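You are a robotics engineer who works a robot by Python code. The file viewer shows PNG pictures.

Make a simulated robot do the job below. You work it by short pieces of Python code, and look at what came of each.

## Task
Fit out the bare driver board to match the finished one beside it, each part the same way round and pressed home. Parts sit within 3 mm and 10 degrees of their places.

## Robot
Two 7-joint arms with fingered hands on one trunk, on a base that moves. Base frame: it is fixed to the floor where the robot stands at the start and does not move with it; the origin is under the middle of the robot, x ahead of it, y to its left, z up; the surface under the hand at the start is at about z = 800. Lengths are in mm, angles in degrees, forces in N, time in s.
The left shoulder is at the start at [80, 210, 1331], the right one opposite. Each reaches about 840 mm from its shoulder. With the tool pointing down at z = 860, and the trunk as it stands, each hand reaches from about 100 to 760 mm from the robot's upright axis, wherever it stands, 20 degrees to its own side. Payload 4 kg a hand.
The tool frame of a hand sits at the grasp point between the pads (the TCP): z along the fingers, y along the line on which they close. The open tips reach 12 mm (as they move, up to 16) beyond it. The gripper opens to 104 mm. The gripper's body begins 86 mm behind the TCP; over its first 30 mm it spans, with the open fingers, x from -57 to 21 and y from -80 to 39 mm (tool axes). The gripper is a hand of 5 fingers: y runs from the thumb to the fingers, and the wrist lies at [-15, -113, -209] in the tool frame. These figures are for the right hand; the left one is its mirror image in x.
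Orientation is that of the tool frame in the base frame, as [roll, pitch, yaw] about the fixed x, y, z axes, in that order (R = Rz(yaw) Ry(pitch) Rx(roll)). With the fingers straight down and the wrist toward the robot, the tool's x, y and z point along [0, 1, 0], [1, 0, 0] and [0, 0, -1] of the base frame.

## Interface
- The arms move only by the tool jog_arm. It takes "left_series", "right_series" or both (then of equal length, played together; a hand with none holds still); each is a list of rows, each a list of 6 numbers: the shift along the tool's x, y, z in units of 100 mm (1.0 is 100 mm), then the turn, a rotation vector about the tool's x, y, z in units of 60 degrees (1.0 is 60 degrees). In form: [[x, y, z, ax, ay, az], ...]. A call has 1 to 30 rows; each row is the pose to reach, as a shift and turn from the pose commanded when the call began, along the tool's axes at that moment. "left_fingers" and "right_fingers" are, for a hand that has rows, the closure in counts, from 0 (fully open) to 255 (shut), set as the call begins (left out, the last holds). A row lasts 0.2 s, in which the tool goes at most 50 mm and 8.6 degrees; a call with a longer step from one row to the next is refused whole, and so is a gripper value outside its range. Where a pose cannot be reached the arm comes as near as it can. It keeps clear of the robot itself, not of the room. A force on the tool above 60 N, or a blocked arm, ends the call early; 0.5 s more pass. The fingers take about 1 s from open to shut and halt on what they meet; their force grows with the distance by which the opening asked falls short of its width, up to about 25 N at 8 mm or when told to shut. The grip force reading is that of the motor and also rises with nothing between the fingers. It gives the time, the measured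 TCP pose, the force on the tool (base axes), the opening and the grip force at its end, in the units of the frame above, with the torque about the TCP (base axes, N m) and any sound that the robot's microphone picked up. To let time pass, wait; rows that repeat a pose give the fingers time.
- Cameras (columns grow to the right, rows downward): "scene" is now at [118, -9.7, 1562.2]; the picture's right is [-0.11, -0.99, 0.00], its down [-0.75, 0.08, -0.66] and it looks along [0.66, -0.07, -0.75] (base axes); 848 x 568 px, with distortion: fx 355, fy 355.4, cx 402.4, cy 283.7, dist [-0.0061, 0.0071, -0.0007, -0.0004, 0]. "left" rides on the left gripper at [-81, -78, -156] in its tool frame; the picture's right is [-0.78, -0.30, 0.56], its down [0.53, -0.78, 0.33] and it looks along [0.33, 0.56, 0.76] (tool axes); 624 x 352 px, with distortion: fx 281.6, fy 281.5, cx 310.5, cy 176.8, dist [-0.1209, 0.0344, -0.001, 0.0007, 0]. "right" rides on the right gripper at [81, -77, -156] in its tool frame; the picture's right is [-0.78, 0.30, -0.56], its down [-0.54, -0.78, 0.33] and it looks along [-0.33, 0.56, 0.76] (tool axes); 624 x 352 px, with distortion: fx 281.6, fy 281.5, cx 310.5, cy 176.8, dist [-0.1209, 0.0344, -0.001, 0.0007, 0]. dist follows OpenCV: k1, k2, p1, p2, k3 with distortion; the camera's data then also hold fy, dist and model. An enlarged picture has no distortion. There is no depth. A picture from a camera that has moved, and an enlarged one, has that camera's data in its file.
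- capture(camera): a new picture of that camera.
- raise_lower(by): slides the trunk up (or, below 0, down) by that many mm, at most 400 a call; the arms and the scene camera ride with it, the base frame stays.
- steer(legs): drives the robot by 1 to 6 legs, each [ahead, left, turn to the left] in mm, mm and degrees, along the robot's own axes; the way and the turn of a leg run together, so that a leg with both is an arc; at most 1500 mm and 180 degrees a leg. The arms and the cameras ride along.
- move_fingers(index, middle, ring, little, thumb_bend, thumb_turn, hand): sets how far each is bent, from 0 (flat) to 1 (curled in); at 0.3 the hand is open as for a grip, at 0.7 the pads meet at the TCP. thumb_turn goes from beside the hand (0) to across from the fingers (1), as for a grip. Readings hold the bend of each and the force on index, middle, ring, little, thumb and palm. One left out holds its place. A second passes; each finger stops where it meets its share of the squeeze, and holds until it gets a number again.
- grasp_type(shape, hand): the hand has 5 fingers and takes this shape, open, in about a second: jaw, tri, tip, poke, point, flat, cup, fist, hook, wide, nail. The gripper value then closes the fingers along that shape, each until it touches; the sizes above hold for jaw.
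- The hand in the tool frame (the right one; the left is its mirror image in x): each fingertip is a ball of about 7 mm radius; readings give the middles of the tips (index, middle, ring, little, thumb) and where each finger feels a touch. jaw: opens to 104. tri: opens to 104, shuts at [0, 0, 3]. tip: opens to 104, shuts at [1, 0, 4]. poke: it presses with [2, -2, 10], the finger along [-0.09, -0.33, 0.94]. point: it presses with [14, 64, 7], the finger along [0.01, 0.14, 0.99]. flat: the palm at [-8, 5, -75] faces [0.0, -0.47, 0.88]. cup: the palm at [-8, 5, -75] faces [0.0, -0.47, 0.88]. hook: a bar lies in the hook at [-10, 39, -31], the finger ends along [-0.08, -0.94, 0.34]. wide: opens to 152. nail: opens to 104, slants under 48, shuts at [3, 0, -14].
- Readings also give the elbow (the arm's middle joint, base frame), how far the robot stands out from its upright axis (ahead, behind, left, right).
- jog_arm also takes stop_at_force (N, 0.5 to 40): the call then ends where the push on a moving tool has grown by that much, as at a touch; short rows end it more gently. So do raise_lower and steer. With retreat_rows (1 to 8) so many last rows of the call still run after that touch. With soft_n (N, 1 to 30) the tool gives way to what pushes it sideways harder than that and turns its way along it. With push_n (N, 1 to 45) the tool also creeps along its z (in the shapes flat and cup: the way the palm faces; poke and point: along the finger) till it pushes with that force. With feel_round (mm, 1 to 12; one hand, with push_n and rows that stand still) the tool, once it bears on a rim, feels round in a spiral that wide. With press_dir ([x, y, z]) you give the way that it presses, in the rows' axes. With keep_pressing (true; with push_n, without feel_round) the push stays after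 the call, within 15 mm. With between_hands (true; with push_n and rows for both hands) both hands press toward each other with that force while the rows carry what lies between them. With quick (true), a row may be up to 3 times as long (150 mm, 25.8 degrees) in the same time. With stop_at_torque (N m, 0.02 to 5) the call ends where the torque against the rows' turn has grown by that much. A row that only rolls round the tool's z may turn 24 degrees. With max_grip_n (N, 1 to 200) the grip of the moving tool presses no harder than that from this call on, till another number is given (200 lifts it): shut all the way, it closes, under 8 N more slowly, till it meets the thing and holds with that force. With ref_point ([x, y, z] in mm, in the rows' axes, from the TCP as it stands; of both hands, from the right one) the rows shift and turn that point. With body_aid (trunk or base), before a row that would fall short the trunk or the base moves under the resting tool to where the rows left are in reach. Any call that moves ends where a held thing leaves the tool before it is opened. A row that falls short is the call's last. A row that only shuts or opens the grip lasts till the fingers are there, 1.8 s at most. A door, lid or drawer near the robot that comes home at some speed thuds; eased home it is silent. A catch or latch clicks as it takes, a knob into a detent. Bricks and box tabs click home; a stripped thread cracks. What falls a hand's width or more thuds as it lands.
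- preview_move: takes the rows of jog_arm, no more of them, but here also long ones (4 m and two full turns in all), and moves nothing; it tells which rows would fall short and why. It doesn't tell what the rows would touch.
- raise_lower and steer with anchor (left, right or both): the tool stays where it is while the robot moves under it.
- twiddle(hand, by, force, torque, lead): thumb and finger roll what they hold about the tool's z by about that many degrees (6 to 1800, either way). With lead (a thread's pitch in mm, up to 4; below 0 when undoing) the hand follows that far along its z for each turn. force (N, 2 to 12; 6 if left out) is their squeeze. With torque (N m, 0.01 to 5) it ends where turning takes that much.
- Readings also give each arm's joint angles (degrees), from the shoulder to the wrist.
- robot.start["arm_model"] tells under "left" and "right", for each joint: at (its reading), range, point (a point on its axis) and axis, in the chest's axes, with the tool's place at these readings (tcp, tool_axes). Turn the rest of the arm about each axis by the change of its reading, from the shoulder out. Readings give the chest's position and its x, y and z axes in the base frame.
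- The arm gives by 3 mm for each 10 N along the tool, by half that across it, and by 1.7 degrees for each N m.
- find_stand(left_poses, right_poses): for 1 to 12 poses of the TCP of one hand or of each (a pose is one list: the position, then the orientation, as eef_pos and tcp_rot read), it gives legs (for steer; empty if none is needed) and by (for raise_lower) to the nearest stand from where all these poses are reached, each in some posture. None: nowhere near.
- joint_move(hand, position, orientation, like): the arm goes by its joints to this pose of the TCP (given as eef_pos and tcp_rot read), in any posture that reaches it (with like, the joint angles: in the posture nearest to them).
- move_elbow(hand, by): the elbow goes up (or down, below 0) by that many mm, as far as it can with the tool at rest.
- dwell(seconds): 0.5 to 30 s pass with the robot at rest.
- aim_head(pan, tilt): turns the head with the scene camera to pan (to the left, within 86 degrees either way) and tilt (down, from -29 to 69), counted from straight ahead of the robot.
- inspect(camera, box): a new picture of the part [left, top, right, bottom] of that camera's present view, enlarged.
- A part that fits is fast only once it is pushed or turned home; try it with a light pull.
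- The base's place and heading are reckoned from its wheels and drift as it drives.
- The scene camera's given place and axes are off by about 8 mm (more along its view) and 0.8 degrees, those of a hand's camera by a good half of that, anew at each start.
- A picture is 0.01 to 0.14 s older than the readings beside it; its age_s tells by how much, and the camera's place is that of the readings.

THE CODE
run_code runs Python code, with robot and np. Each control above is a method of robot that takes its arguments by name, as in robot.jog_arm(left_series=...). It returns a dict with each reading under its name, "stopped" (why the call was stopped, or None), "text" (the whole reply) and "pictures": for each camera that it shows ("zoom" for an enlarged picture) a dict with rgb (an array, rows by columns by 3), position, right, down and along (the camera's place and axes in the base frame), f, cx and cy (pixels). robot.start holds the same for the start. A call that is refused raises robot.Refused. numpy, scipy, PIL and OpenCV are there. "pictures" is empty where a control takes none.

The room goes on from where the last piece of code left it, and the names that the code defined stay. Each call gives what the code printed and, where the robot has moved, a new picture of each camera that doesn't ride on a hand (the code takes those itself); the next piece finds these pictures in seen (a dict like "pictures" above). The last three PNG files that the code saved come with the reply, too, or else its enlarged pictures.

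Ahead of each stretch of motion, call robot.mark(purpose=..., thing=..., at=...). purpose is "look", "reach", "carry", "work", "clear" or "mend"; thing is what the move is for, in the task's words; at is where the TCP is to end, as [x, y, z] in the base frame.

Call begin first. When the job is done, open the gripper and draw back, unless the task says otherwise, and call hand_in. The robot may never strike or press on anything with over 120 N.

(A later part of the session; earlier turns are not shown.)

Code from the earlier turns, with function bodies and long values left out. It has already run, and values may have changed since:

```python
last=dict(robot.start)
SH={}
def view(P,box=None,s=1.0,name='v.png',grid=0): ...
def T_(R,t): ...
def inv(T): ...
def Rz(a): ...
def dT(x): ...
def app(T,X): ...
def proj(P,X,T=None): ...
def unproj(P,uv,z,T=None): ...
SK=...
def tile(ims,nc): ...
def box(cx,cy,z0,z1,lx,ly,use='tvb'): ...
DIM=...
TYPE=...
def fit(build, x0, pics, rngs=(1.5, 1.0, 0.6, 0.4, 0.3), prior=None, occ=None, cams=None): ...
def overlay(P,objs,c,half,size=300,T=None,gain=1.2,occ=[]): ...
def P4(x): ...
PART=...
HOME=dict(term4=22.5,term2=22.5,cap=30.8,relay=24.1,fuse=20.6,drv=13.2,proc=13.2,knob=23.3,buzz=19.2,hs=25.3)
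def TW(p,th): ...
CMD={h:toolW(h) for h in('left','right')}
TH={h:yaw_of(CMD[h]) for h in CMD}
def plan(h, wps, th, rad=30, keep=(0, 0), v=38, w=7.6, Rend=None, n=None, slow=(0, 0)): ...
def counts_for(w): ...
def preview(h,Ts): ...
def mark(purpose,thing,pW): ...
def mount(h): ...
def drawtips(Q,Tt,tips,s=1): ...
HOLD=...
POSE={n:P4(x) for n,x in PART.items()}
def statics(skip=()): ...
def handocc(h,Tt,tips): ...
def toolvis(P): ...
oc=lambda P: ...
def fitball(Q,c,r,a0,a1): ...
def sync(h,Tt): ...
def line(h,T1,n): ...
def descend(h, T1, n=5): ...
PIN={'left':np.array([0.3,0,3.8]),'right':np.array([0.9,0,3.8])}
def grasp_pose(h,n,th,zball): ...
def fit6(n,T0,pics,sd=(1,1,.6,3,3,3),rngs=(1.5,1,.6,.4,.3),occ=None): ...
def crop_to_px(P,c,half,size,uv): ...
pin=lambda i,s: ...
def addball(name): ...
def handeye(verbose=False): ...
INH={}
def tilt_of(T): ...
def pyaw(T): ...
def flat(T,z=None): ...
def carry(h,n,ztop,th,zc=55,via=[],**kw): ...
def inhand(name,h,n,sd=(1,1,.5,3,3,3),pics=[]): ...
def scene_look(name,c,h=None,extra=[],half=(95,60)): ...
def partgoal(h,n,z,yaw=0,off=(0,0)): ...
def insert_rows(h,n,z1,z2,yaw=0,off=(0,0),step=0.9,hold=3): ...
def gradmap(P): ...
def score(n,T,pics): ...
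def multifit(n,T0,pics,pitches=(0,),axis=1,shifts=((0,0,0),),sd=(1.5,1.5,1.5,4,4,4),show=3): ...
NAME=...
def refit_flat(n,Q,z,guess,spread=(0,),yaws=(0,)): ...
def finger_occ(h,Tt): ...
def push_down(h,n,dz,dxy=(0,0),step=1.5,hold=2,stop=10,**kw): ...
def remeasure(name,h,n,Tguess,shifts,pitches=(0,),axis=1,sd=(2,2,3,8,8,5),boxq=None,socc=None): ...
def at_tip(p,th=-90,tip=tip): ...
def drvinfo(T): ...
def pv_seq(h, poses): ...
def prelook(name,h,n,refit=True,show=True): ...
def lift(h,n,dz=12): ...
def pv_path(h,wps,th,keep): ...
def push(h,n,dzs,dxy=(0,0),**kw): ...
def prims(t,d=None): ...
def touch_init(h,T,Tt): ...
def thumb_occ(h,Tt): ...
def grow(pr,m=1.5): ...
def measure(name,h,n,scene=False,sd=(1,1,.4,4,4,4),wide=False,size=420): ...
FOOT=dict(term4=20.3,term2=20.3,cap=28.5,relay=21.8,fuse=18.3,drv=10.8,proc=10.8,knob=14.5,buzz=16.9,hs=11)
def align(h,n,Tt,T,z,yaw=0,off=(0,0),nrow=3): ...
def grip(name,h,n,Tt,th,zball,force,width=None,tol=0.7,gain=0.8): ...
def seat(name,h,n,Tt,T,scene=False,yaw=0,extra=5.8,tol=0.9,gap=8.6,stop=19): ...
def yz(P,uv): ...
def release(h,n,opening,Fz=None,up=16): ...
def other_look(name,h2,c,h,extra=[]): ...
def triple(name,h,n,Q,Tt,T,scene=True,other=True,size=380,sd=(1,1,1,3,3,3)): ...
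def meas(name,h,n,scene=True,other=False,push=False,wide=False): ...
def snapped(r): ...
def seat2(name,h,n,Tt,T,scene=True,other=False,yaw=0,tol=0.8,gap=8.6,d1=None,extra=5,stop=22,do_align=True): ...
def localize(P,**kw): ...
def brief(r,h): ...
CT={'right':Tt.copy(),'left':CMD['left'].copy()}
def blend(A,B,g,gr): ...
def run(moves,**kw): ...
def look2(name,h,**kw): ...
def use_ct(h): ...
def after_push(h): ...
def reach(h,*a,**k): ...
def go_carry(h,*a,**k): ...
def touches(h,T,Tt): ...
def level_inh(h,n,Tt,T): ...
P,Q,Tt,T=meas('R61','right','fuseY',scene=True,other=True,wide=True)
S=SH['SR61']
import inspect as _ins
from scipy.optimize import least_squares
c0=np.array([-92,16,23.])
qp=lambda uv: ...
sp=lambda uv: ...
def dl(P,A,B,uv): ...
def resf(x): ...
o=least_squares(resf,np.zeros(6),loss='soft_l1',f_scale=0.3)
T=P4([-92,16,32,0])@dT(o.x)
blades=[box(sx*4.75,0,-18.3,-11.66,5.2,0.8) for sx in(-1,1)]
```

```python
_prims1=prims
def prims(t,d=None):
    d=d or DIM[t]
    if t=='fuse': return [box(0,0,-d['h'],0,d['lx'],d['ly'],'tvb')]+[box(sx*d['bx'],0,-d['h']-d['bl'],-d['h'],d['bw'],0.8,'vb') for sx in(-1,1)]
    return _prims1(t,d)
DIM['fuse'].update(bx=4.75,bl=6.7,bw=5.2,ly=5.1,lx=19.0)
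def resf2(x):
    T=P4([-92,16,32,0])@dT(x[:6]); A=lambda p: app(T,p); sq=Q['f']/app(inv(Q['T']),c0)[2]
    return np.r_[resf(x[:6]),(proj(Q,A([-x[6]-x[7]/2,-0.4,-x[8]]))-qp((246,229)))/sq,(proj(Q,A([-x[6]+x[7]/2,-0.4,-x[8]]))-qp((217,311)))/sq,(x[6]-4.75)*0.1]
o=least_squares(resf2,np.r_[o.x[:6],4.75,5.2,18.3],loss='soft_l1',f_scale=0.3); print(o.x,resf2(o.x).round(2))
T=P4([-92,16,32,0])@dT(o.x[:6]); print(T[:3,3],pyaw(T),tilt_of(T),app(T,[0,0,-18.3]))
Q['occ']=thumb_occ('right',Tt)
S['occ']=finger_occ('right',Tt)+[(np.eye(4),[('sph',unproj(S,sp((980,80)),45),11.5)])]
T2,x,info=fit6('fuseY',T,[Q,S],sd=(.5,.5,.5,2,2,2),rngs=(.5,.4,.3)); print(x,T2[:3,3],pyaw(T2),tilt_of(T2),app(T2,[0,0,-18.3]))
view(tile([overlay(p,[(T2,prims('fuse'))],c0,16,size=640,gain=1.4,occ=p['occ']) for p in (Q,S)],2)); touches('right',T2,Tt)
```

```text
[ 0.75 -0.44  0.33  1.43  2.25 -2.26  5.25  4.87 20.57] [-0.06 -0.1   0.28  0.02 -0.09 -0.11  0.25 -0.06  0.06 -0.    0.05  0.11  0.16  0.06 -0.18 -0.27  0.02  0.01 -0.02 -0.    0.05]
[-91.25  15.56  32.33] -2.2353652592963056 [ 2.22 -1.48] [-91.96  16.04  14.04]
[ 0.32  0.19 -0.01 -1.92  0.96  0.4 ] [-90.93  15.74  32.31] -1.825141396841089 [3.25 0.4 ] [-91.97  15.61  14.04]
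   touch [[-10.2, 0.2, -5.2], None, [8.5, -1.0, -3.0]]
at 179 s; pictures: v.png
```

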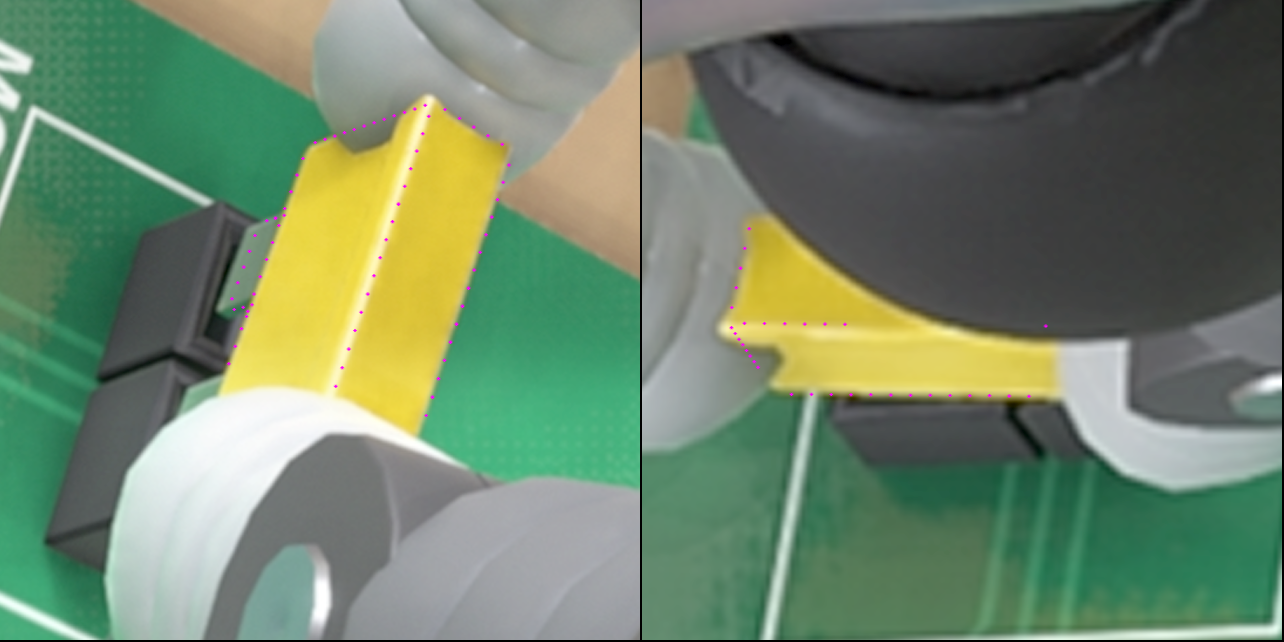

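```python
DIM['fuse'].update(bx=5.0,bl=7.6,bw=5.0); FOOT['fuse']=19.0
Tm=blend(T,T2,0.4,0.4); print(Tm[:3,3],pyaw(Tm),tilt_of(Tm))
r=align('right','fuseY',Tt,Tm,30.0)
P,Q,Tt,T=meas('R62','right','fuseY',scene=True)
```

```text
[-91.12  15.64  32.32] -2.067511055883511 [ 2.64 -0.73]
r t 180.1 W [-94.3  17.6  29.9] F [-0.1, 0.2, 0.1] w 13.8 ff 12.7 0.0 12.7 q [-20, 24, -38, 88, 30, -75, -25] 
  tool [-94.6  17.   29.6] th 89.0 vs CT [-0.9 -1.2  0.2] [0.12 0.21 0.01]
  mono [-94.04  17.33  30.04] off [-1.04 -0.67] yaw 0.5 tilt [0.23 1.56] score [61. 75.] in hand [-0.33 -0.58 -0.45] was [-0.14 -0.39 -0.52]
   touch [[-10.4, 0.6, -5.0], None, [9.0, -0.8, -2.9]]
  foot off [-1.11 -1.19 11.05]
  multi [-93.97  17.24  30.14] off [-0.97 -0.76] yaw 0.1 tilt [0.31 1.46] scores [[60.0, 75.0], [33.0, 64.0]] foot [-1.07 -1.24 11.14]
at 180 s; pictures: scene, v.png
```

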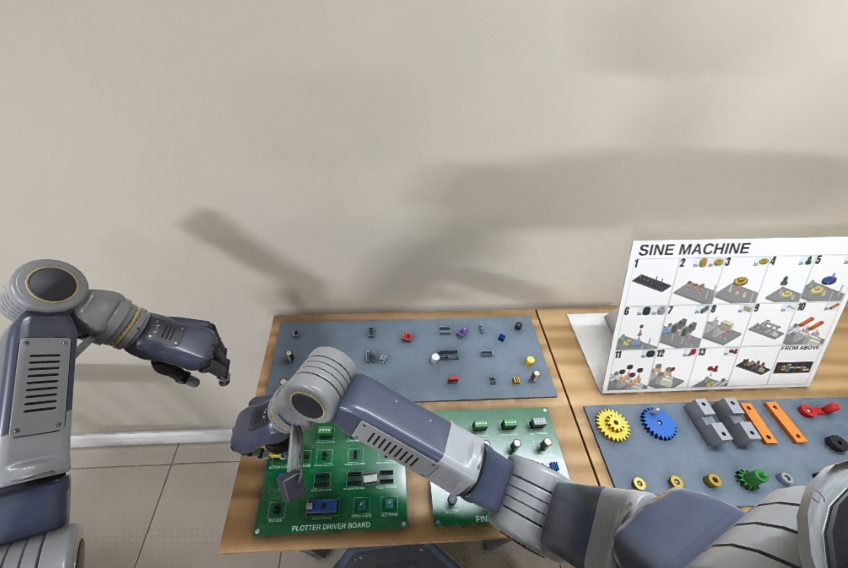

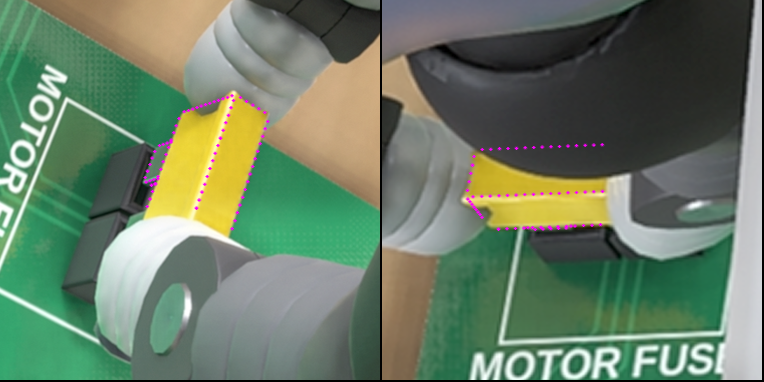

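```python
def seatA(name,h,n,Tt,T,g=0.8,stop=22,scene=True,other=False,d=None):
    t=TYPE[n]; f=app(T,[0,0,-FOOT[t]])[:2]-SK[n]
    sync(h,Tt); INH[h]=inv(Tt)@T; d=d or (T[2,3]-HOME[t]-0.3); k=int(np.ceil((d-1)/2.4))
    r=push(h,n,[0.2,0.6]+list(np.linspace(0.6,d,k+1)[1:]),-g*f,stop_at_force=stop); ok=snapped(r)
    P,Q,Tt,T=meas(name+'p',h,n,scene,other,push=True); INH[h]=inv(Tt)@T; print('SNAP' if ok else 'no snap'); return ok,P,Q,Tt,T
def seatB(name,h,n,Tt,T,extra=5,stop=18,scene=True,other=False):
    t=TYPE[n]; d=T[2,3]-HOME[t]+extra; k=int(np.ceil(d/2.2)); e=T[:2,3]-SK[n]
    r=push(h,n,[0.3]+list(np.linspace(0,d,k+1)[1:])+[d],-0.9*e,stop_at_force=stop); ok=snapped(r)
    P,Q,Tt,T=meas(name+'q',h,n,scene,other,push=True); INH[h]=inv(Tt)@T; print('SNAP' if ok else 'no snap'); return ok,P,Q,Tt,T
ok,P,Q,Tt,T=seatA('R63','right','fuseY',Tt,T)
```

```text
r t 181.6 W [-93.1  18.8  24. ] F [0.6, -1.0, 7.3] w 14.1 ff 12.9 0.0 14.6 q [-20, 23, -38, 87, 30, -74, -26] 
   tips [-0.2, 14.0, 4.4] [-0.2, -14.1, 3.1] mean F None
  tool [-93.7  18.   24.1] th 89.0 vs CT [-0.5 -0.7  3.9] [0.24 0.32 0.01]
  mono [-95.23  19.34  25.34] off [-2.23  1.34] yaw -1.5 tilt [-6.91  2.28] score [65. 83.] in hand [-1.27  1.52 -1.31] was [-0.24 -0.65 -0.54]
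   touch [[-8.6, -0.9, -4.5], None, [10.1, -0.7, -4.8]]
  foot off [0.06 0.58 6.5 ]
  multi [-94.71  18.83  26.32] off [-1.71  0.83] yaw -1.1 tilt [-6.92  2.29] scores [[60.0, 83.0], [27.0, 71.0]] foot [0.59 0.07 7.48]
no snap
at 182 s; pictures: scene, v.png
```

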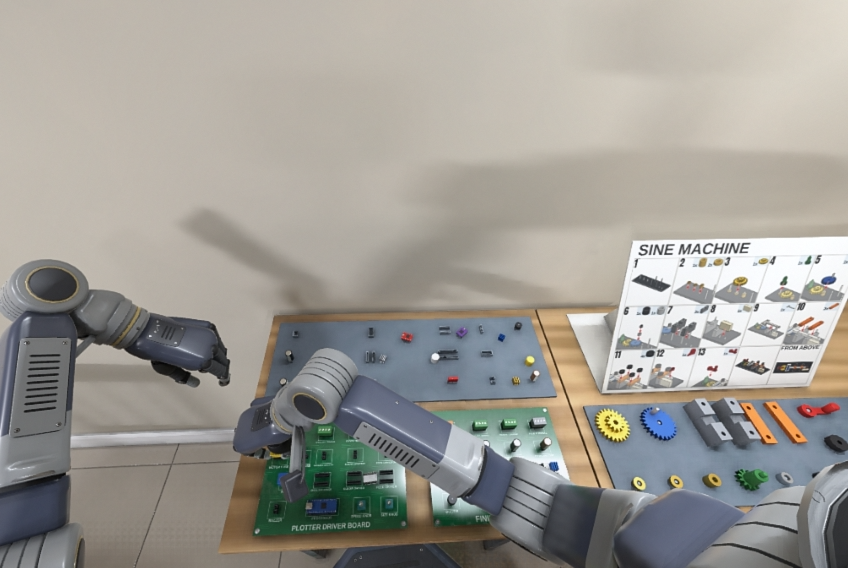

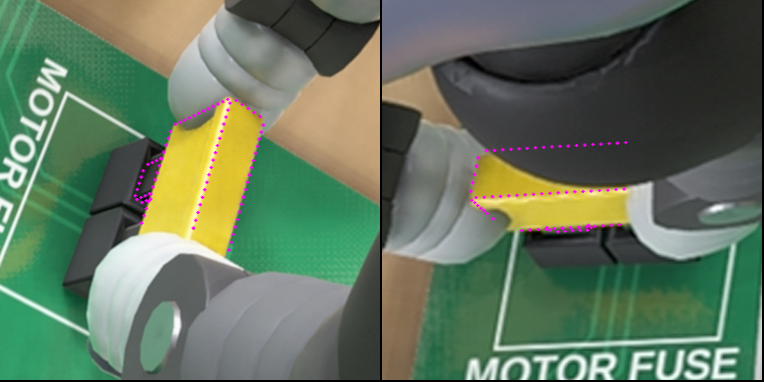

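```python
S=SH['SR63p']; c0=np.array([-93,18,17.])
view(tile([overlay(Q,[],c0,15,size=560,gain=1.6),overlay(S,[],c0,15,size=560,gain=1.6),overlay(Q,[(T,prims('fuse'))],c0,15,size=560,gain=1.6),overlay(S,[(T,prims('fuse'))],c0,15,size=560,gain=1.6)],2))
print(last['right_fingertips'],last['right_touch'],last['right_force'],last['right_torque'])
```

```text
Traceback (most recent call last):
  File "code105", line 3, in <module>
    print(last['right_fingertips'],last['right_touch'],last['right_force'],last['right_torque'])
                                                                           ~~~~^^^^^^^^^^^^^^^^
KeyError: 'right_torque'
at 182 s; pictures: v.png
```

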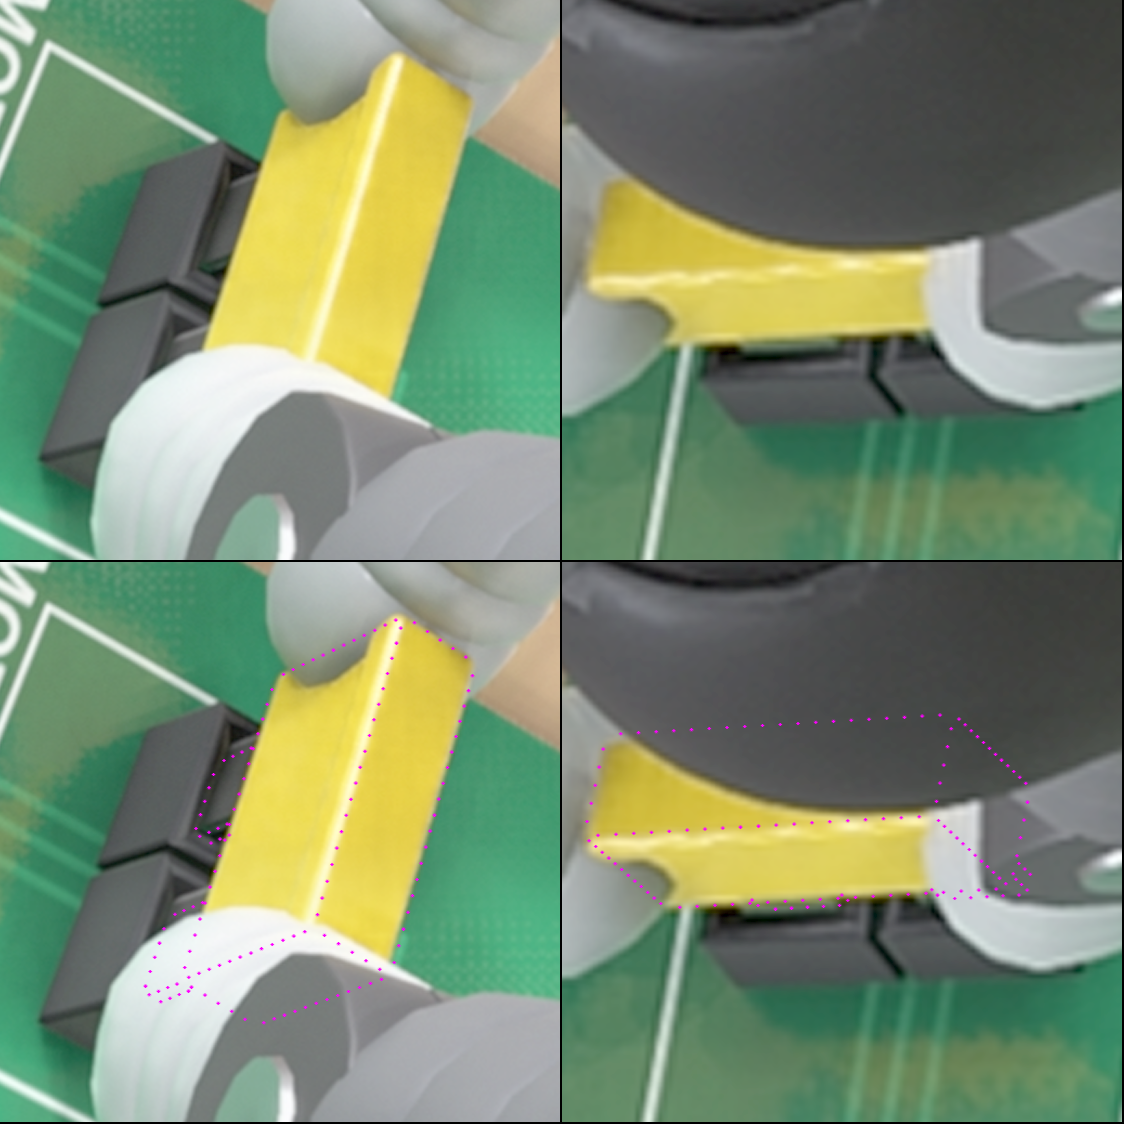

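```python
T[2,3]=25.8
ok,P,Q,Tt,T=seatB('R64','right','fuseY',Tt,T,extra=5,stop=18)
```

```text
r t 183.3 W [-91.9  17.5  13.7] F [0.7, -1.0, 7.2] w 13.8 ff 12.0 0.0 13.4 q [-19, 22, -38, 86, 29, -72, -26] ['heard: snap']
   tips [1.0, 11.3, 3.7] [-0.7, -11.9, 2.4] mean F None
  tool [-92.2  17.4  13.4] th 89.0 vs CT [-0.6 -0.6  3.4] [ 0.19  0.29 -0.06]
  mono [-90.92  16.43  13.77] off [ 2.08 -1.57] yaw -1.5 tilt [ 3.34 -5.01] score [22. 63.] in hand [ 0.91 -1.35 -0.31] was [-0.76  0.95 -2.27]
   touch [[-11.0, -0.7, -3.5], None, [6.4, 1.1, -2.1]]
  foot off [ 0.97  0.1  -5.12]
  multi [-90.95  17.2   12.82] off [ 2.05 -0.8 ] yaw 0.1 tilt [ 3.25 -2.74] scores [[21.0, 63.0], [13.0, 39.0]] foot [ 0.98  0.11 -6.12]
SNAP
at 183 s; pictures: scene, v.png
```

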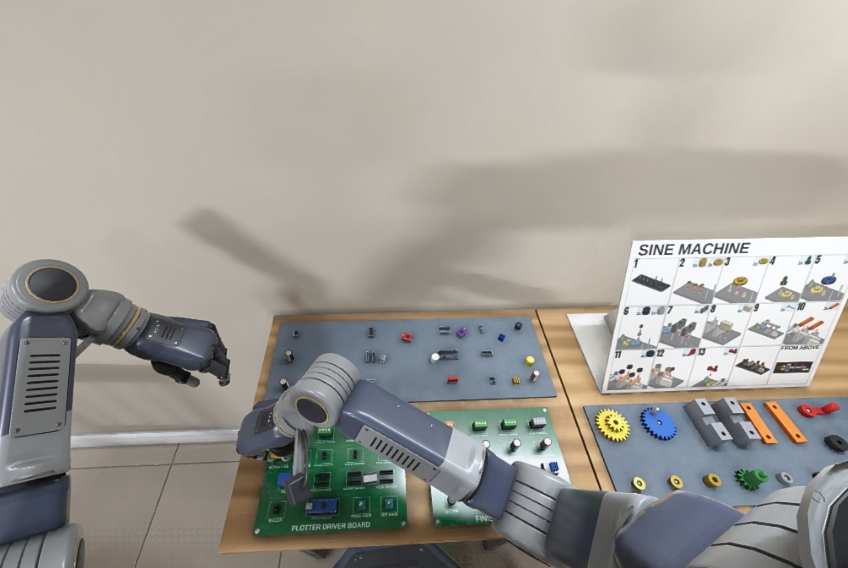

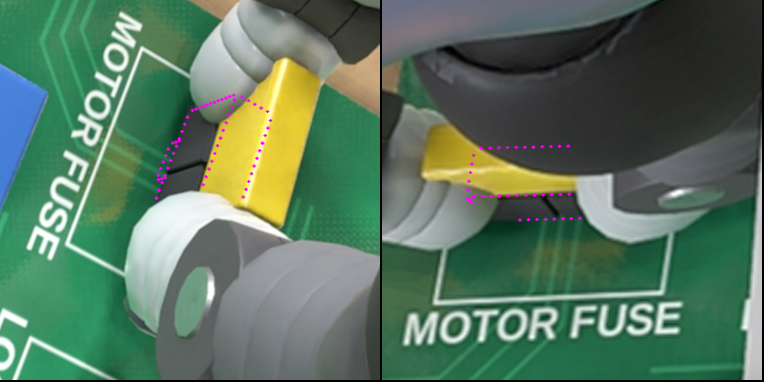

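```python
def check_home(n,pics,sd=(1,1,1,3,3,3),size=420,show=True):
    T0=P4([*SK[n],HOME[TYPE[n]],0]); T,x,info=fit6(n,T0,pics,sd=sd,rngs=(1.2,.8,.5,.4,.3)); print('  home check',n,x.round(2),[np.round(score(n,T,[p])).tolist() for p in pics])
    if show: view(tile([overlay(p,[(T,prims(TYPE[n]))],T[:3,3]-[0,0,6],20,size=size,gain=1.4,occ=p.get('occ',[])) for p in pics],len(pics)))
    return T
S=SH['SR64q']; T=check_home('fuseY',[Q,S])
```

```text
home check fuseY [-1.16  0.02  1.    0.6  -4.18 -0.18] [[59.0, 88.0], [26.0, 70.0]]
at 183 s; pictures: v.png
```

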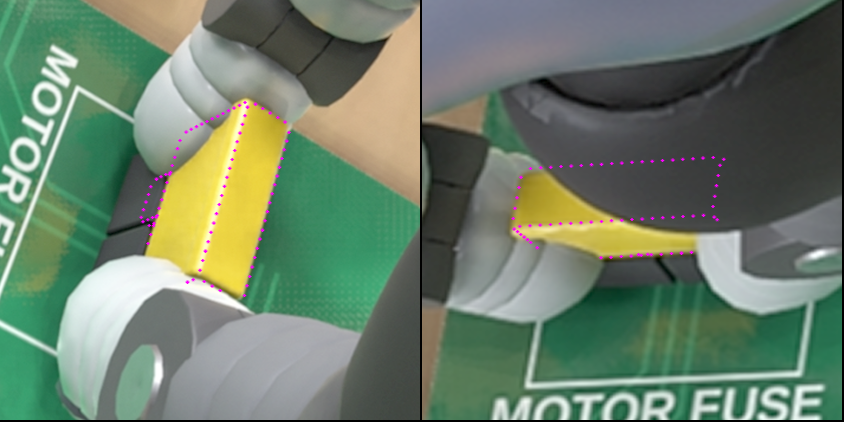

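```python
r=release('right','fuseY',25,up=20)
P,Q,Tt=look2('R65','right',skip=['fuseY']); Q['occ']=thumb_occ('right',Tt)
S=scene_look('SR65',np.array([-30,10,0.]),'right',extra=[(POSE['fuseY'],prims('fuse'))]); S['occ']=finger_occ('right',Tt)
P['occ']=Q['occ']; T=check_home('fuseY',[P,S])
```

```text
r t 184.6 W [-91.3  18.2  33.1] F [0.7, 0.1, 0.5] w 24.6 ff 0.0 0.0 0.0 q [-19, 24, -37, 89, 30, -76, -25] 
  tool [-91.1  17.4  32.8] th 89.0 vs CT [ 0.6 -0.6 -0.5] [ 0.16  0.09 -0.03]
  home check fuseY [-1.4   0.24  0.81 -0.06 -5.37 -0.51] [[75.0, 118.0], [64.0, 94.0]]
at 185 s; pictures: scene, v.png
```

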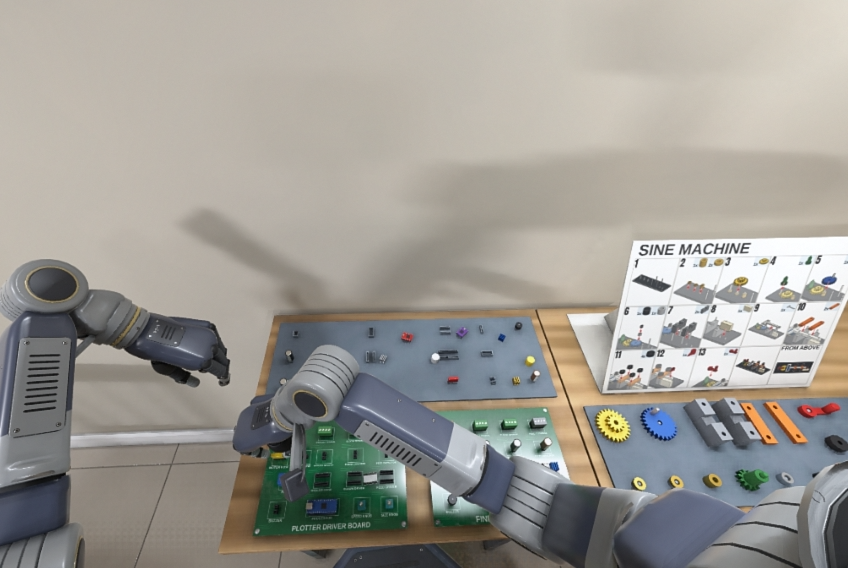

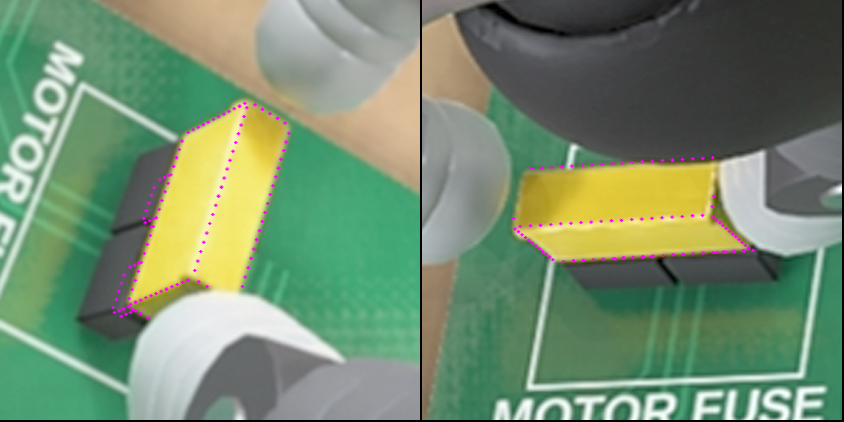

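```python
def top_press(h,n,xy,ztop,F=14,th=None,rows_=5,zgap=2.0,pre=None):
    use_ct(h); th=TH[h] if th is None else th
    G=TW([0,0,0],th); G[:3,3]=np.r_[xy,ztop+8.2+zgap]-G[:3,:3]@PIN[h]; mark('work',NAME[n],G[:3,3]-[0,0,zgap])
    T0=CMD[h]; up=T_(T0[:3,:3],[T0[0,3],T0[1,3],max(T0[2,3],G[2,3])])
    if up[2,3]>T0[2,3]+0.5: run({h:([up],None)})
    r=run({h:(line(h,G,3),255)},max_grip_n=2)
    r=run({h:([G]*rows_,None)},push_n=F); print(r['text'][:400]); after_push(h); return r
r=top_press('right','fuseY',(-92.0,18.2),22.3,F=13,rows_=7)
P,Q,Tt=look2('R66','right',skip=['fuseY']); Q['occ']=thumb_occ('right',Tt)
S=scene_look('SR66',np.array([-30,10,0.]),'right',extra=[(POSE['fuseY'],prims('fuse'))]); S['occ']=finger_occ('right',Tt)
P['occ']=Q['occ']; T=check_home('fuseY',[P,S])
```

```text
r t 185.3 W [-90.8  17.5  34.7] F [-0.7, 0.6, 0.1] w 25.2 ff 0.0 0.1 0.0 q [-19, 24, -37, 89, 30, -76, -25] 
r t 186.4 W [-93.1  19.1  35.3] F [0.1, -0.4, -0.5] w 0.0 ff 0.1 0.0 0.0 q [-19, 22, -37, 90, 30, -74, -26] 
r t 187.9 W [-92.6  18.6  32.5] F [-1.6, -3.2, 13.8] w 0.0 ff 7.7 0.1 12.0 q [-19, 22, -37, 90, 30, -73, -27] 
time: 187.9
left_eef_pos: [759.5, 298.5, 914.3]
left_tcp_rot: [179.9, 0.0, -4.9]
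left_force: [0.2, 0.1, -0.7]
left_mean force: [0.0, 0.06, 0.16]
left_wrist_torque: [-0.03, -0.01, -0.01]
left_gripper_width: 32.7
left_gripper_force: 0.1
left_shape: tip
left_bend: [0.58, 0.93, 0.95, 0.96, 0.57, 1.0]
left_finger forces: [0.1, 0.0, 0.0, 0.1, 0.0, 0.0]
left_fingertips: [[-0.1, 22.4, 3.9], [7.8, -3.8, -4
  tool [-93.5  18.2  32.7] th 88.9 vs CT [-0.5 -0.   6.4] [ 0.2   0.26 -0.06]
  home check fuseY [-1.13 -0.27 -0.01  3.75 -3.02  0.34] [[41.0, 90.0], [9.0, 12.0]]
at 188 s; pictures: scene, v.png
```

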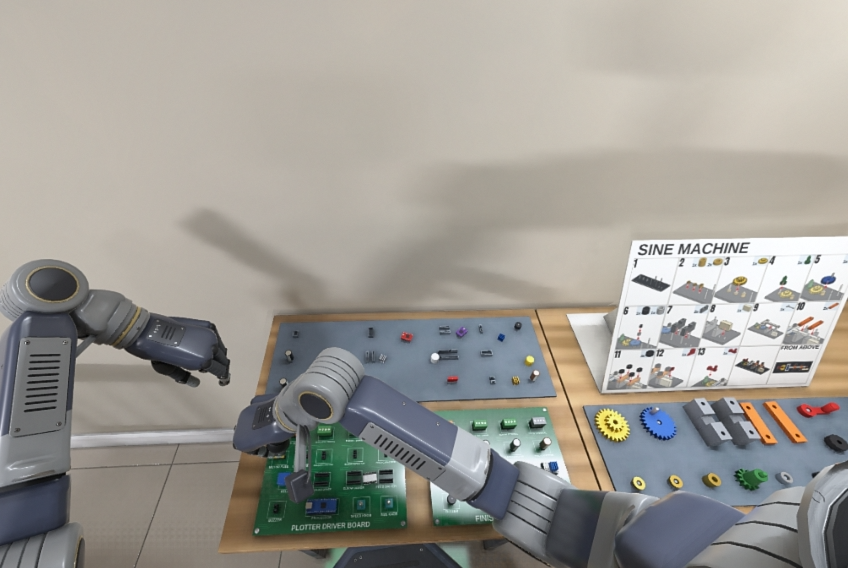

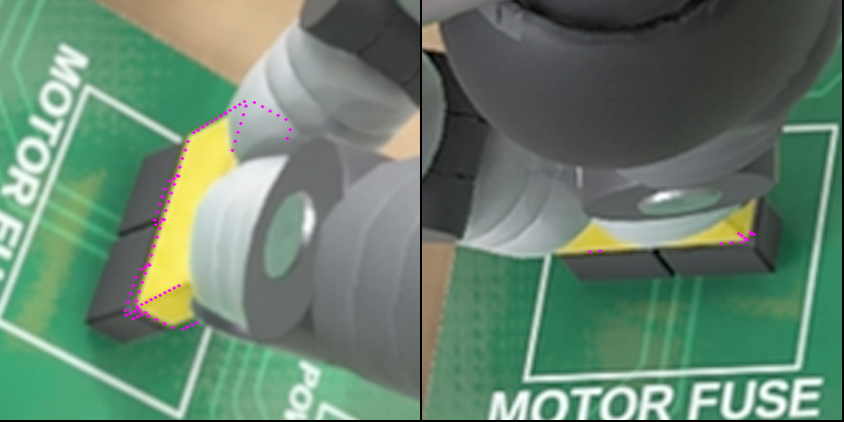

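```python
print(PART['fuseR'])
r=reach('right','fuseR',90,10.3,27,zc=60)
P,Q,Tt=prelook('R67','right','fuseR',show=False)
S=scene_look('SR67',np.array([-30,10,0.]),'right',extra=[(POSE['fuseY'],prims('fuse'))]); S['occ']=[]
T=check_home('fuseY',[S],show=False)
view(tile([overlay(Q,[(POSE['fuseR'],prims('fuse'))],POSE['fuseR'][:3,3]-[0,0,5],22,size=450,occ=Q['occ']),overlay(S,[(T,prims('fuse'))],T[:3,3]-[0,0,5],22,size=450)],2))
```

```text
[214.79 145.7   14.3    0.19]
r t 191.4 W [215.1 146.7  13.6] F [0.6, 0.1, -0.6] w 28.3 ff 0.0 0.1 0.1 q [23, 17, -17, 88, 43, -102, -81] 
  tool [213.3 146.2  13.8] th 90.4 vs CT [-0.5  0.5  0. ] [ 0.08 -0.04  0.39]
  refit d [ 0.05 -0.15 -0.35] inl 0.87 n 104
  pinch centre in part [-0.56  0.66 -3.99] tips [0.4, 19.5, 4.4] [-0.1, -20.9, 3.2]
  home check fuseY [-1.17  0.06  0.37  1.45 -4.09 -0.75] [[67.0, 115.0]]
at 191 s; pictures: scene, t.png, v.png
```

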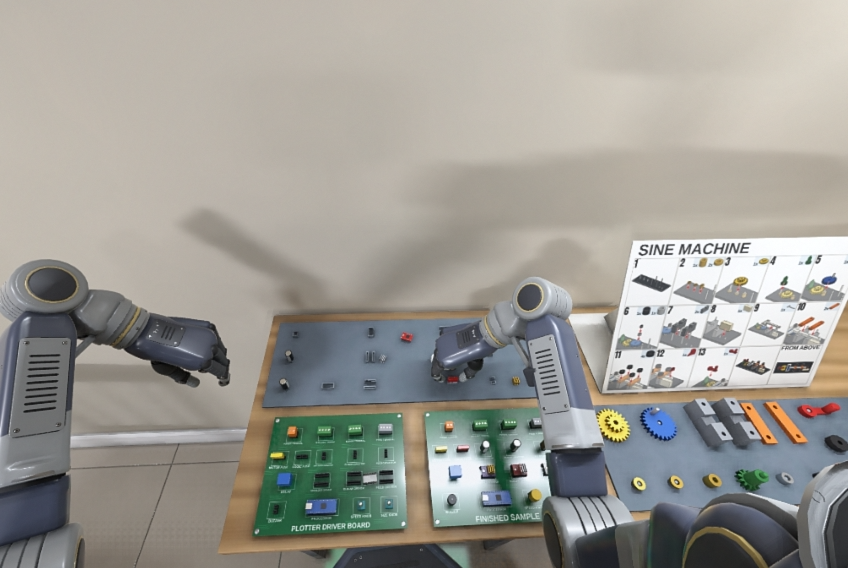

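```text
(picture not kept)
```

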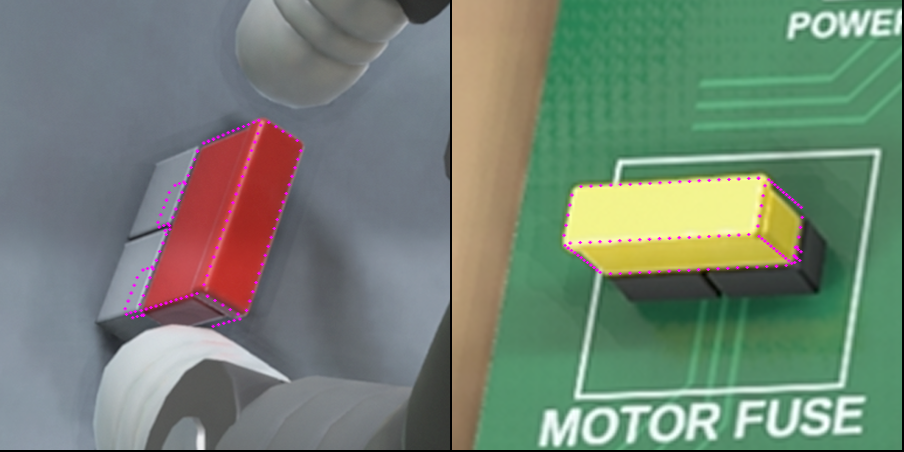

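```python
P,Q,Tt,T=grip('R68','right','fuseR',Tt,90,10.3,18,tol=0.6)
```

```text
r t 191.9 W [215.6 146.5  13.2] F [0.5, 0.5, -0.1] w 28.3 ff 0.1 0.1 0.1 q [23, 17, -17, 88, 43, -102, -81] 
r t 193.2 W [215.6 146.5  13.2] F [0.3, -0.8, 0.4] w 15.9 ff 8.0 0.0 8.0 q [23, 17, -17, 88, 43, -102, -81] 
  tool [213.6 146.   13.5] th 89.9 vs CT [-0.4  0.6 -0.3] [ 0.21 -0.15  0.15]
  moved [-0.16  0.02  0.   -0.23 -3.89 -1.89] score [55. 82.]
   touch [[-9.4, -1.0, -4.9], None, [9.8, 1.6, -4.6]]
  in hand [ 0.41 -1.07 -0.85]
at 193 s; pictures: scene, g.png
```

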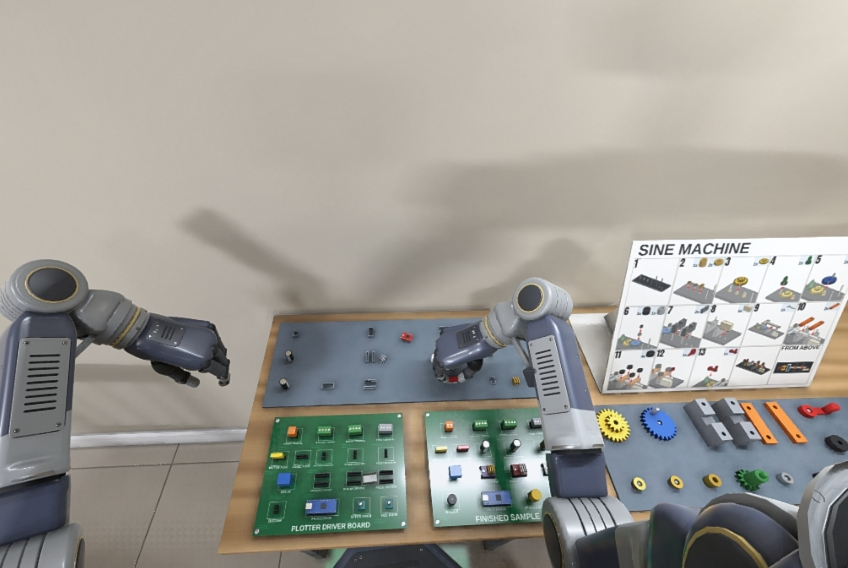

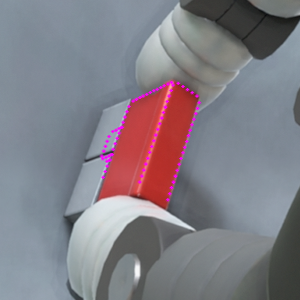

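```python
T[:3,:3]=Rz(-0.9); level_inh('right','fuseR',Tt,T)
r=go_carry('right','fuseR',31.0,90)
P,Q,Tt,T=meas('R69','right','fuseR',scene=True,wide=True)
```

```text
r t 194.4 W [212.9 147.   19.6] F [-0.2, 0.2, 0.3] w 0.2 ff 0.0 0.1 0.1 q [23, 18, -17, 89, 43, -103, -80] ['stopped in row 4 (right hand): the held thing left the tool; the commanded pose is now the measured one']
  tool [213.8 146.6  19.3] th 89.9 vs CT [270.9 128.2 -10.9] [-0.12  0.02 -0.84]
  mono [211.85 143.36  20.09] off [267.85 125.36] yaw -0.1 tilt [-7.89 -3.82] score [31. 88.] in hand [ 3.2   1.93 -0.82] was [ 0.41 -1.07 -0.84]
   touch [None, None, None]
  foot off [270.47 126.62   1.31]
  multi [211.83 142.24  19.83] off [267.83 124.24] yaw 0.7 tilt [-6.49 -7.4 ] scores [[35.0, 96.0], [0.0, 56.0]] foot [269.98 126.69   1.11]
at 194 s; pictures: scene, v.png
```

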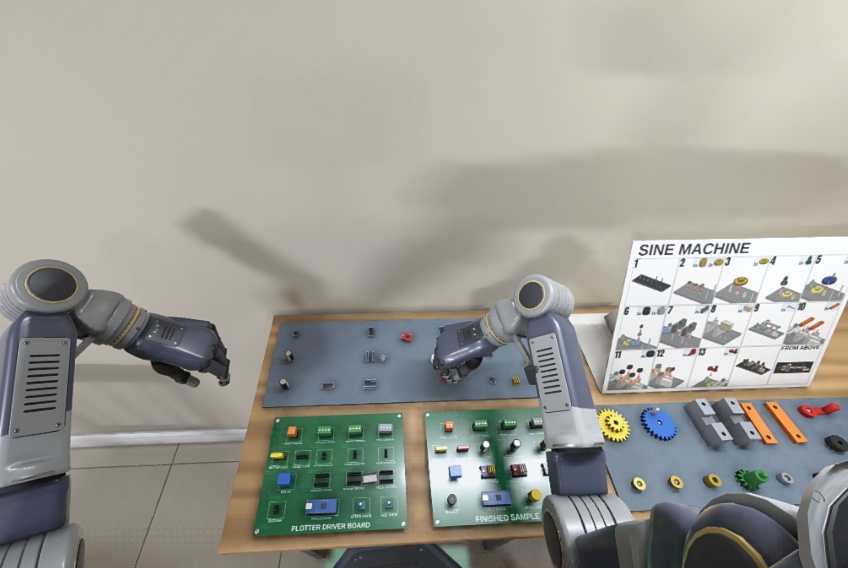

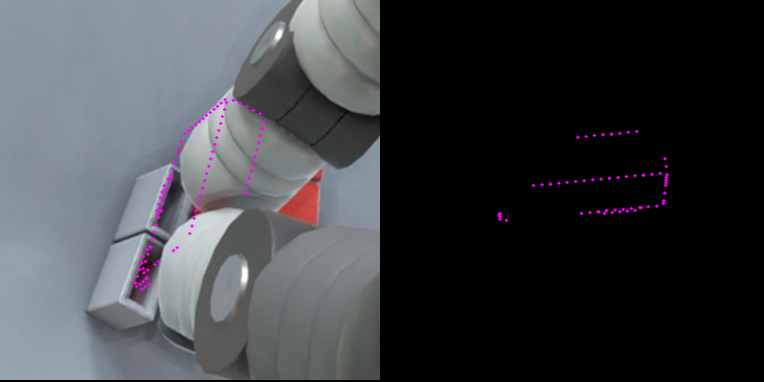

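```python
CT['right']=Tt.copy(); sync('right',Tt); print(TH['right'])
c0=np.array([212,152,0.])
S=scene_look('SR70',np.array([200,130,0.]),'right',half=(70,47))
O=other_look('OR70','left',c0,'right')
view(tile([overlay(P,[],c0,35,size=560,gain=1.4),overlay(S,[],c0,35,size=560,gain=1.4)]+([overlay(O,[],c0,35,size=560,gain=1.4)] if O is not None else []),2))
```

```text
89.93690564755434
at 194 s; pictures: v.png
```

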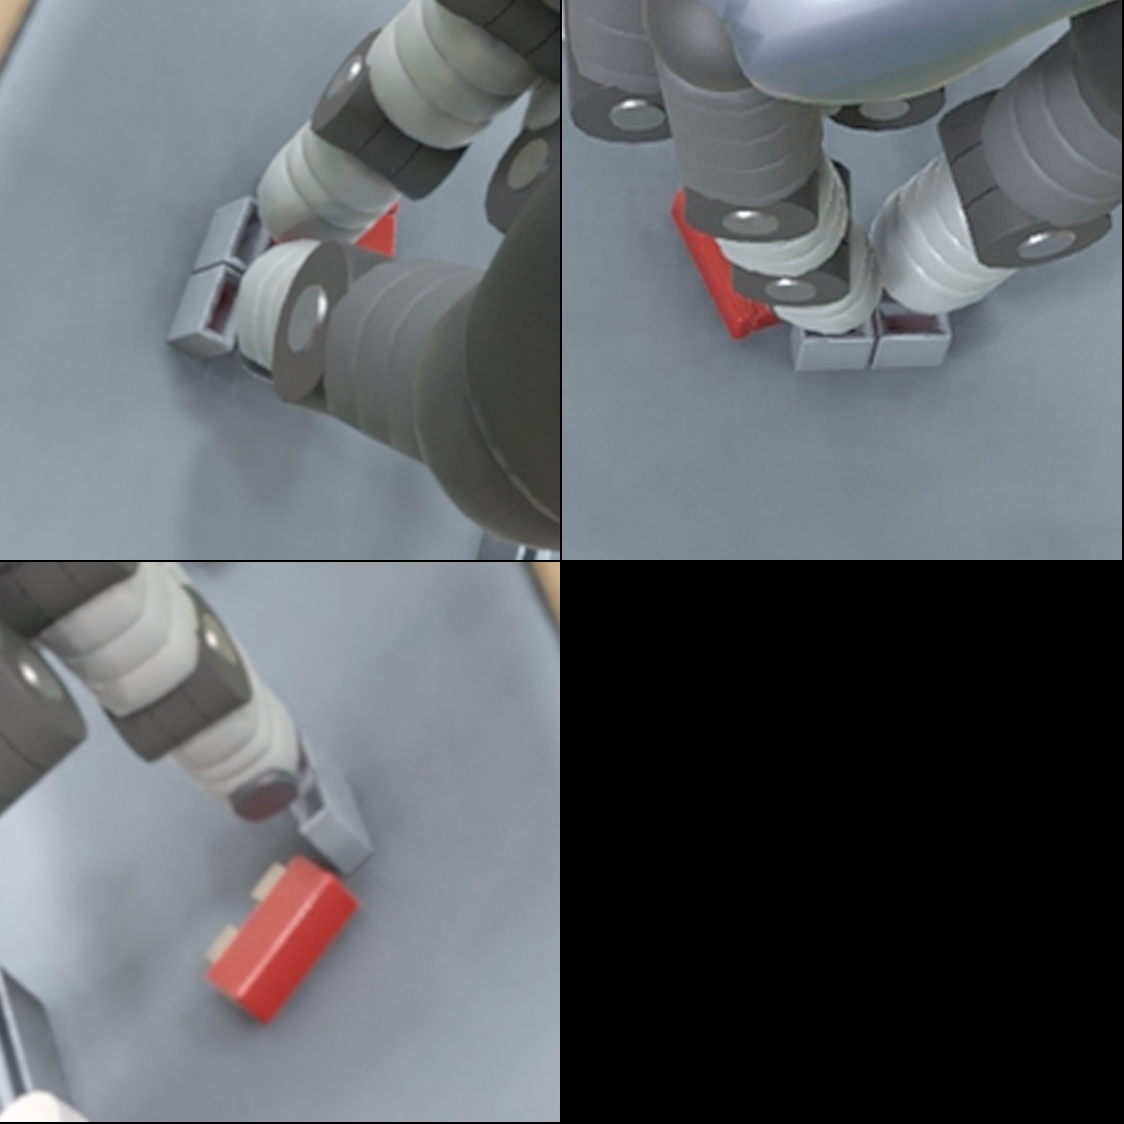

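```python
def flatfuse(x):  # x,y of top-face centre, direction of the top side
    b=np.radians(x[2]); zt=np.array([np.cos(b),np.sin(b),0]); yv=np.array([0,0,1.]); return T_(np.stack([np.cross(yv,zt),yv,zt],1),[x[0],x[1],-3.15])
op=lambda uv: crop_to_px(O,c0,35,560,np.array(uv)-[0,562]); sp=lambda uv: crop_to_px(S,c0,35,560,np.array(uv)-[562,0])
for uv in [(332,876),(246,993),(297,857),(208,970)]: print('O',unproj(O,op(uv),-0.6).round(1))
for uv in [(672,208),(738,330)]: print('S',unproj(S,sp(uv),-0.6).round(1))
print(O['T'][:3,3],S['T'][:3,3],P['T'][:3,3])
```

```text
O [198.7 147.2  -0.6]
O [192.4 163.5  -0.6]
O [207.7 150.8  -0.6]
O [202.6 167.6  -0.6]
S [191.9 162.8  -0.6]
S [198.3 146.1  -0.6]
[-276.51   28.55  259.11] [  93.15 -160.82  643.69] [291.03  66.46 172.52]
at 194 s; pictures: none, as the robot has not moved
```

```python
O['occ']=[];S['occ']=finger_occ('right',Tt); 
S['occ']=[(Tt,handocc('right',Tt,last['right_fingertips'])[0][1])]
x,info=fit(lambda x:[(flatfuse(x),prims('fuse'))],[195.3,155,201],[O,S],rngs=(1,.6,.4,.3),occ=lambda P:P['occ']); print(x,info)
FF=flatfuse(x); POSE['fuseR']=FF
print('corners',[app(FF,[a,0,b])[:2].round(1).tolist() for a in(-9.5,9.5) for b in(0,-11.66)],'blade tips',[app(FF,[a,0,-19.2])[:2].round(1).tolist() for a in(-7.5,7.5)])
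view(tile([overlay(O,[(FF,prims('fuse'))],FF[:3,3]+[6,0,0],22,size=500,gain=1.4),overlay(S,[(FF,prims('fuse'))],FF[:3,3]+[6,0,0],22,size=500,gain=1.4)],2))
print([(k,v['read'].get('left_shape'),v['read'].get('left_gripper_width'),v['read']['left_fingertips'][0],v['read']['left_fingertips'][4]) for k,v in SH.items() if v['read'].get('left_shape')=='nail' and k[0]=='L' and k[-1]!='z'])
print([(k,v['read'].get('right_shape'),v['read'].get('right_gripper_width'),v['read']['right_fingertips'][0],v['read']['right_fingertips'][4]) for k,v in SH.items() if v['read'].get('right_shape')=='nail' and k[0]=='R' and k[-1]!='z'])
```

```text
[195.32 156.   198.43] {'sd': array([0.11, 0.11, 0.61]), 'inl': 0.4805576673167384, 'n': 64.58843972933758}
corners [[192.3, 165.0], [203.4, 168.7], [198.3, 147.0], [209.4, 150.7]] blade tips [[211.2, 169.2], [215.9, 155.0]]
[]
[]
at 194 s; pictures: v.png
```

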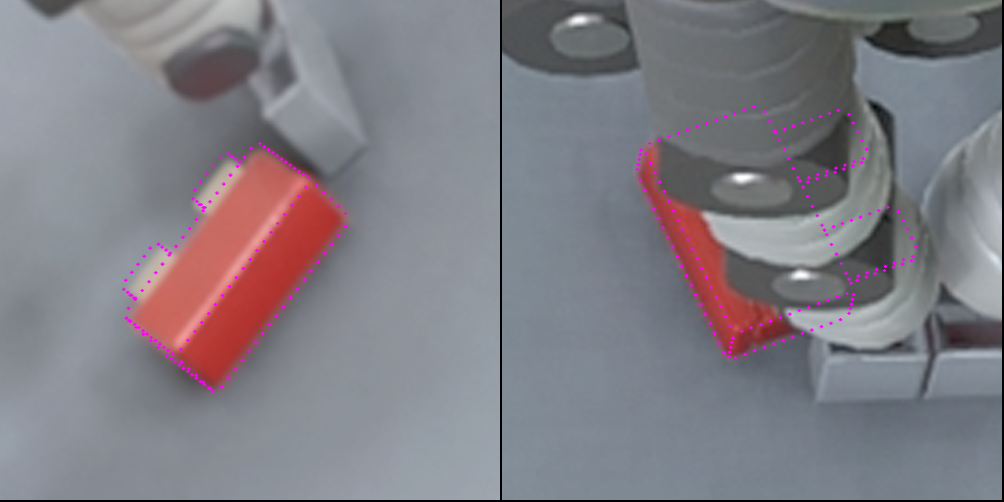

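```python
print(last['right_fingertips'])
use_ct('right'); h='right'
def ballpose(th,xy,z,off=(0,-7.5,3.2)):
    T=TW([0,0,0],th); T[:3,3]=np.r_[xy,z]-T[:3,:3]@np.array(off); return T
A=ballpose(14,(226,158.6),3.4); print(A[:3,3])
Ts=plan(h,[[218,155,23],[A[0,3],A[1,3],21],A[:3,3]],14,rad=6,keep=(0,12),slow=(0,12))
print(len(Ts),preview(h,Ts)[:100])
mark('mend','red fuse',A[:3,3])
r=run({h:(Ts+[Ts[-1]],None)},max_grip_n=2)
P,Q,Tt=look2('R71',h,skip=['fuseR']); print(app(Tt,last['right_fingertips'][4]),app(Tt,last['right_fingertips'][0]))
view(overlay(P,[(FF,prims('fuse'))],np.array([212,160,-2.]),30,size=600,gain=1.3))
```

```text
[[0.9, 5.8, 5.5], [-9.3, -3.3, -47.6], [-25.1, -6.7, -56.2], [-36.0, -9.0, -62.2], [-1.6, -6.6, 2.7]]
[224.19 165.88   6.6 ]
15 every row is in reach
right fingertips at the last pose, as now bent (base frame): [[785.0, -124.0, 
r t 197.8 W [224.7 167.    6.2] F [-1.0, 0.5, -0.3] w 0.2 ff 0.0 0.0 0.0 q [15, -3, -18, 108, 3, -68, -7] 
  tool [223.  164.8   6.9] th 14.0 vs CT [-1.2 -1.1  0.3] [-0.03 -0.23  0.02]
[224.94 157.47   3.75] [220.27 167.53   2.52]
at 199 s; pictures: scene, v.png
```

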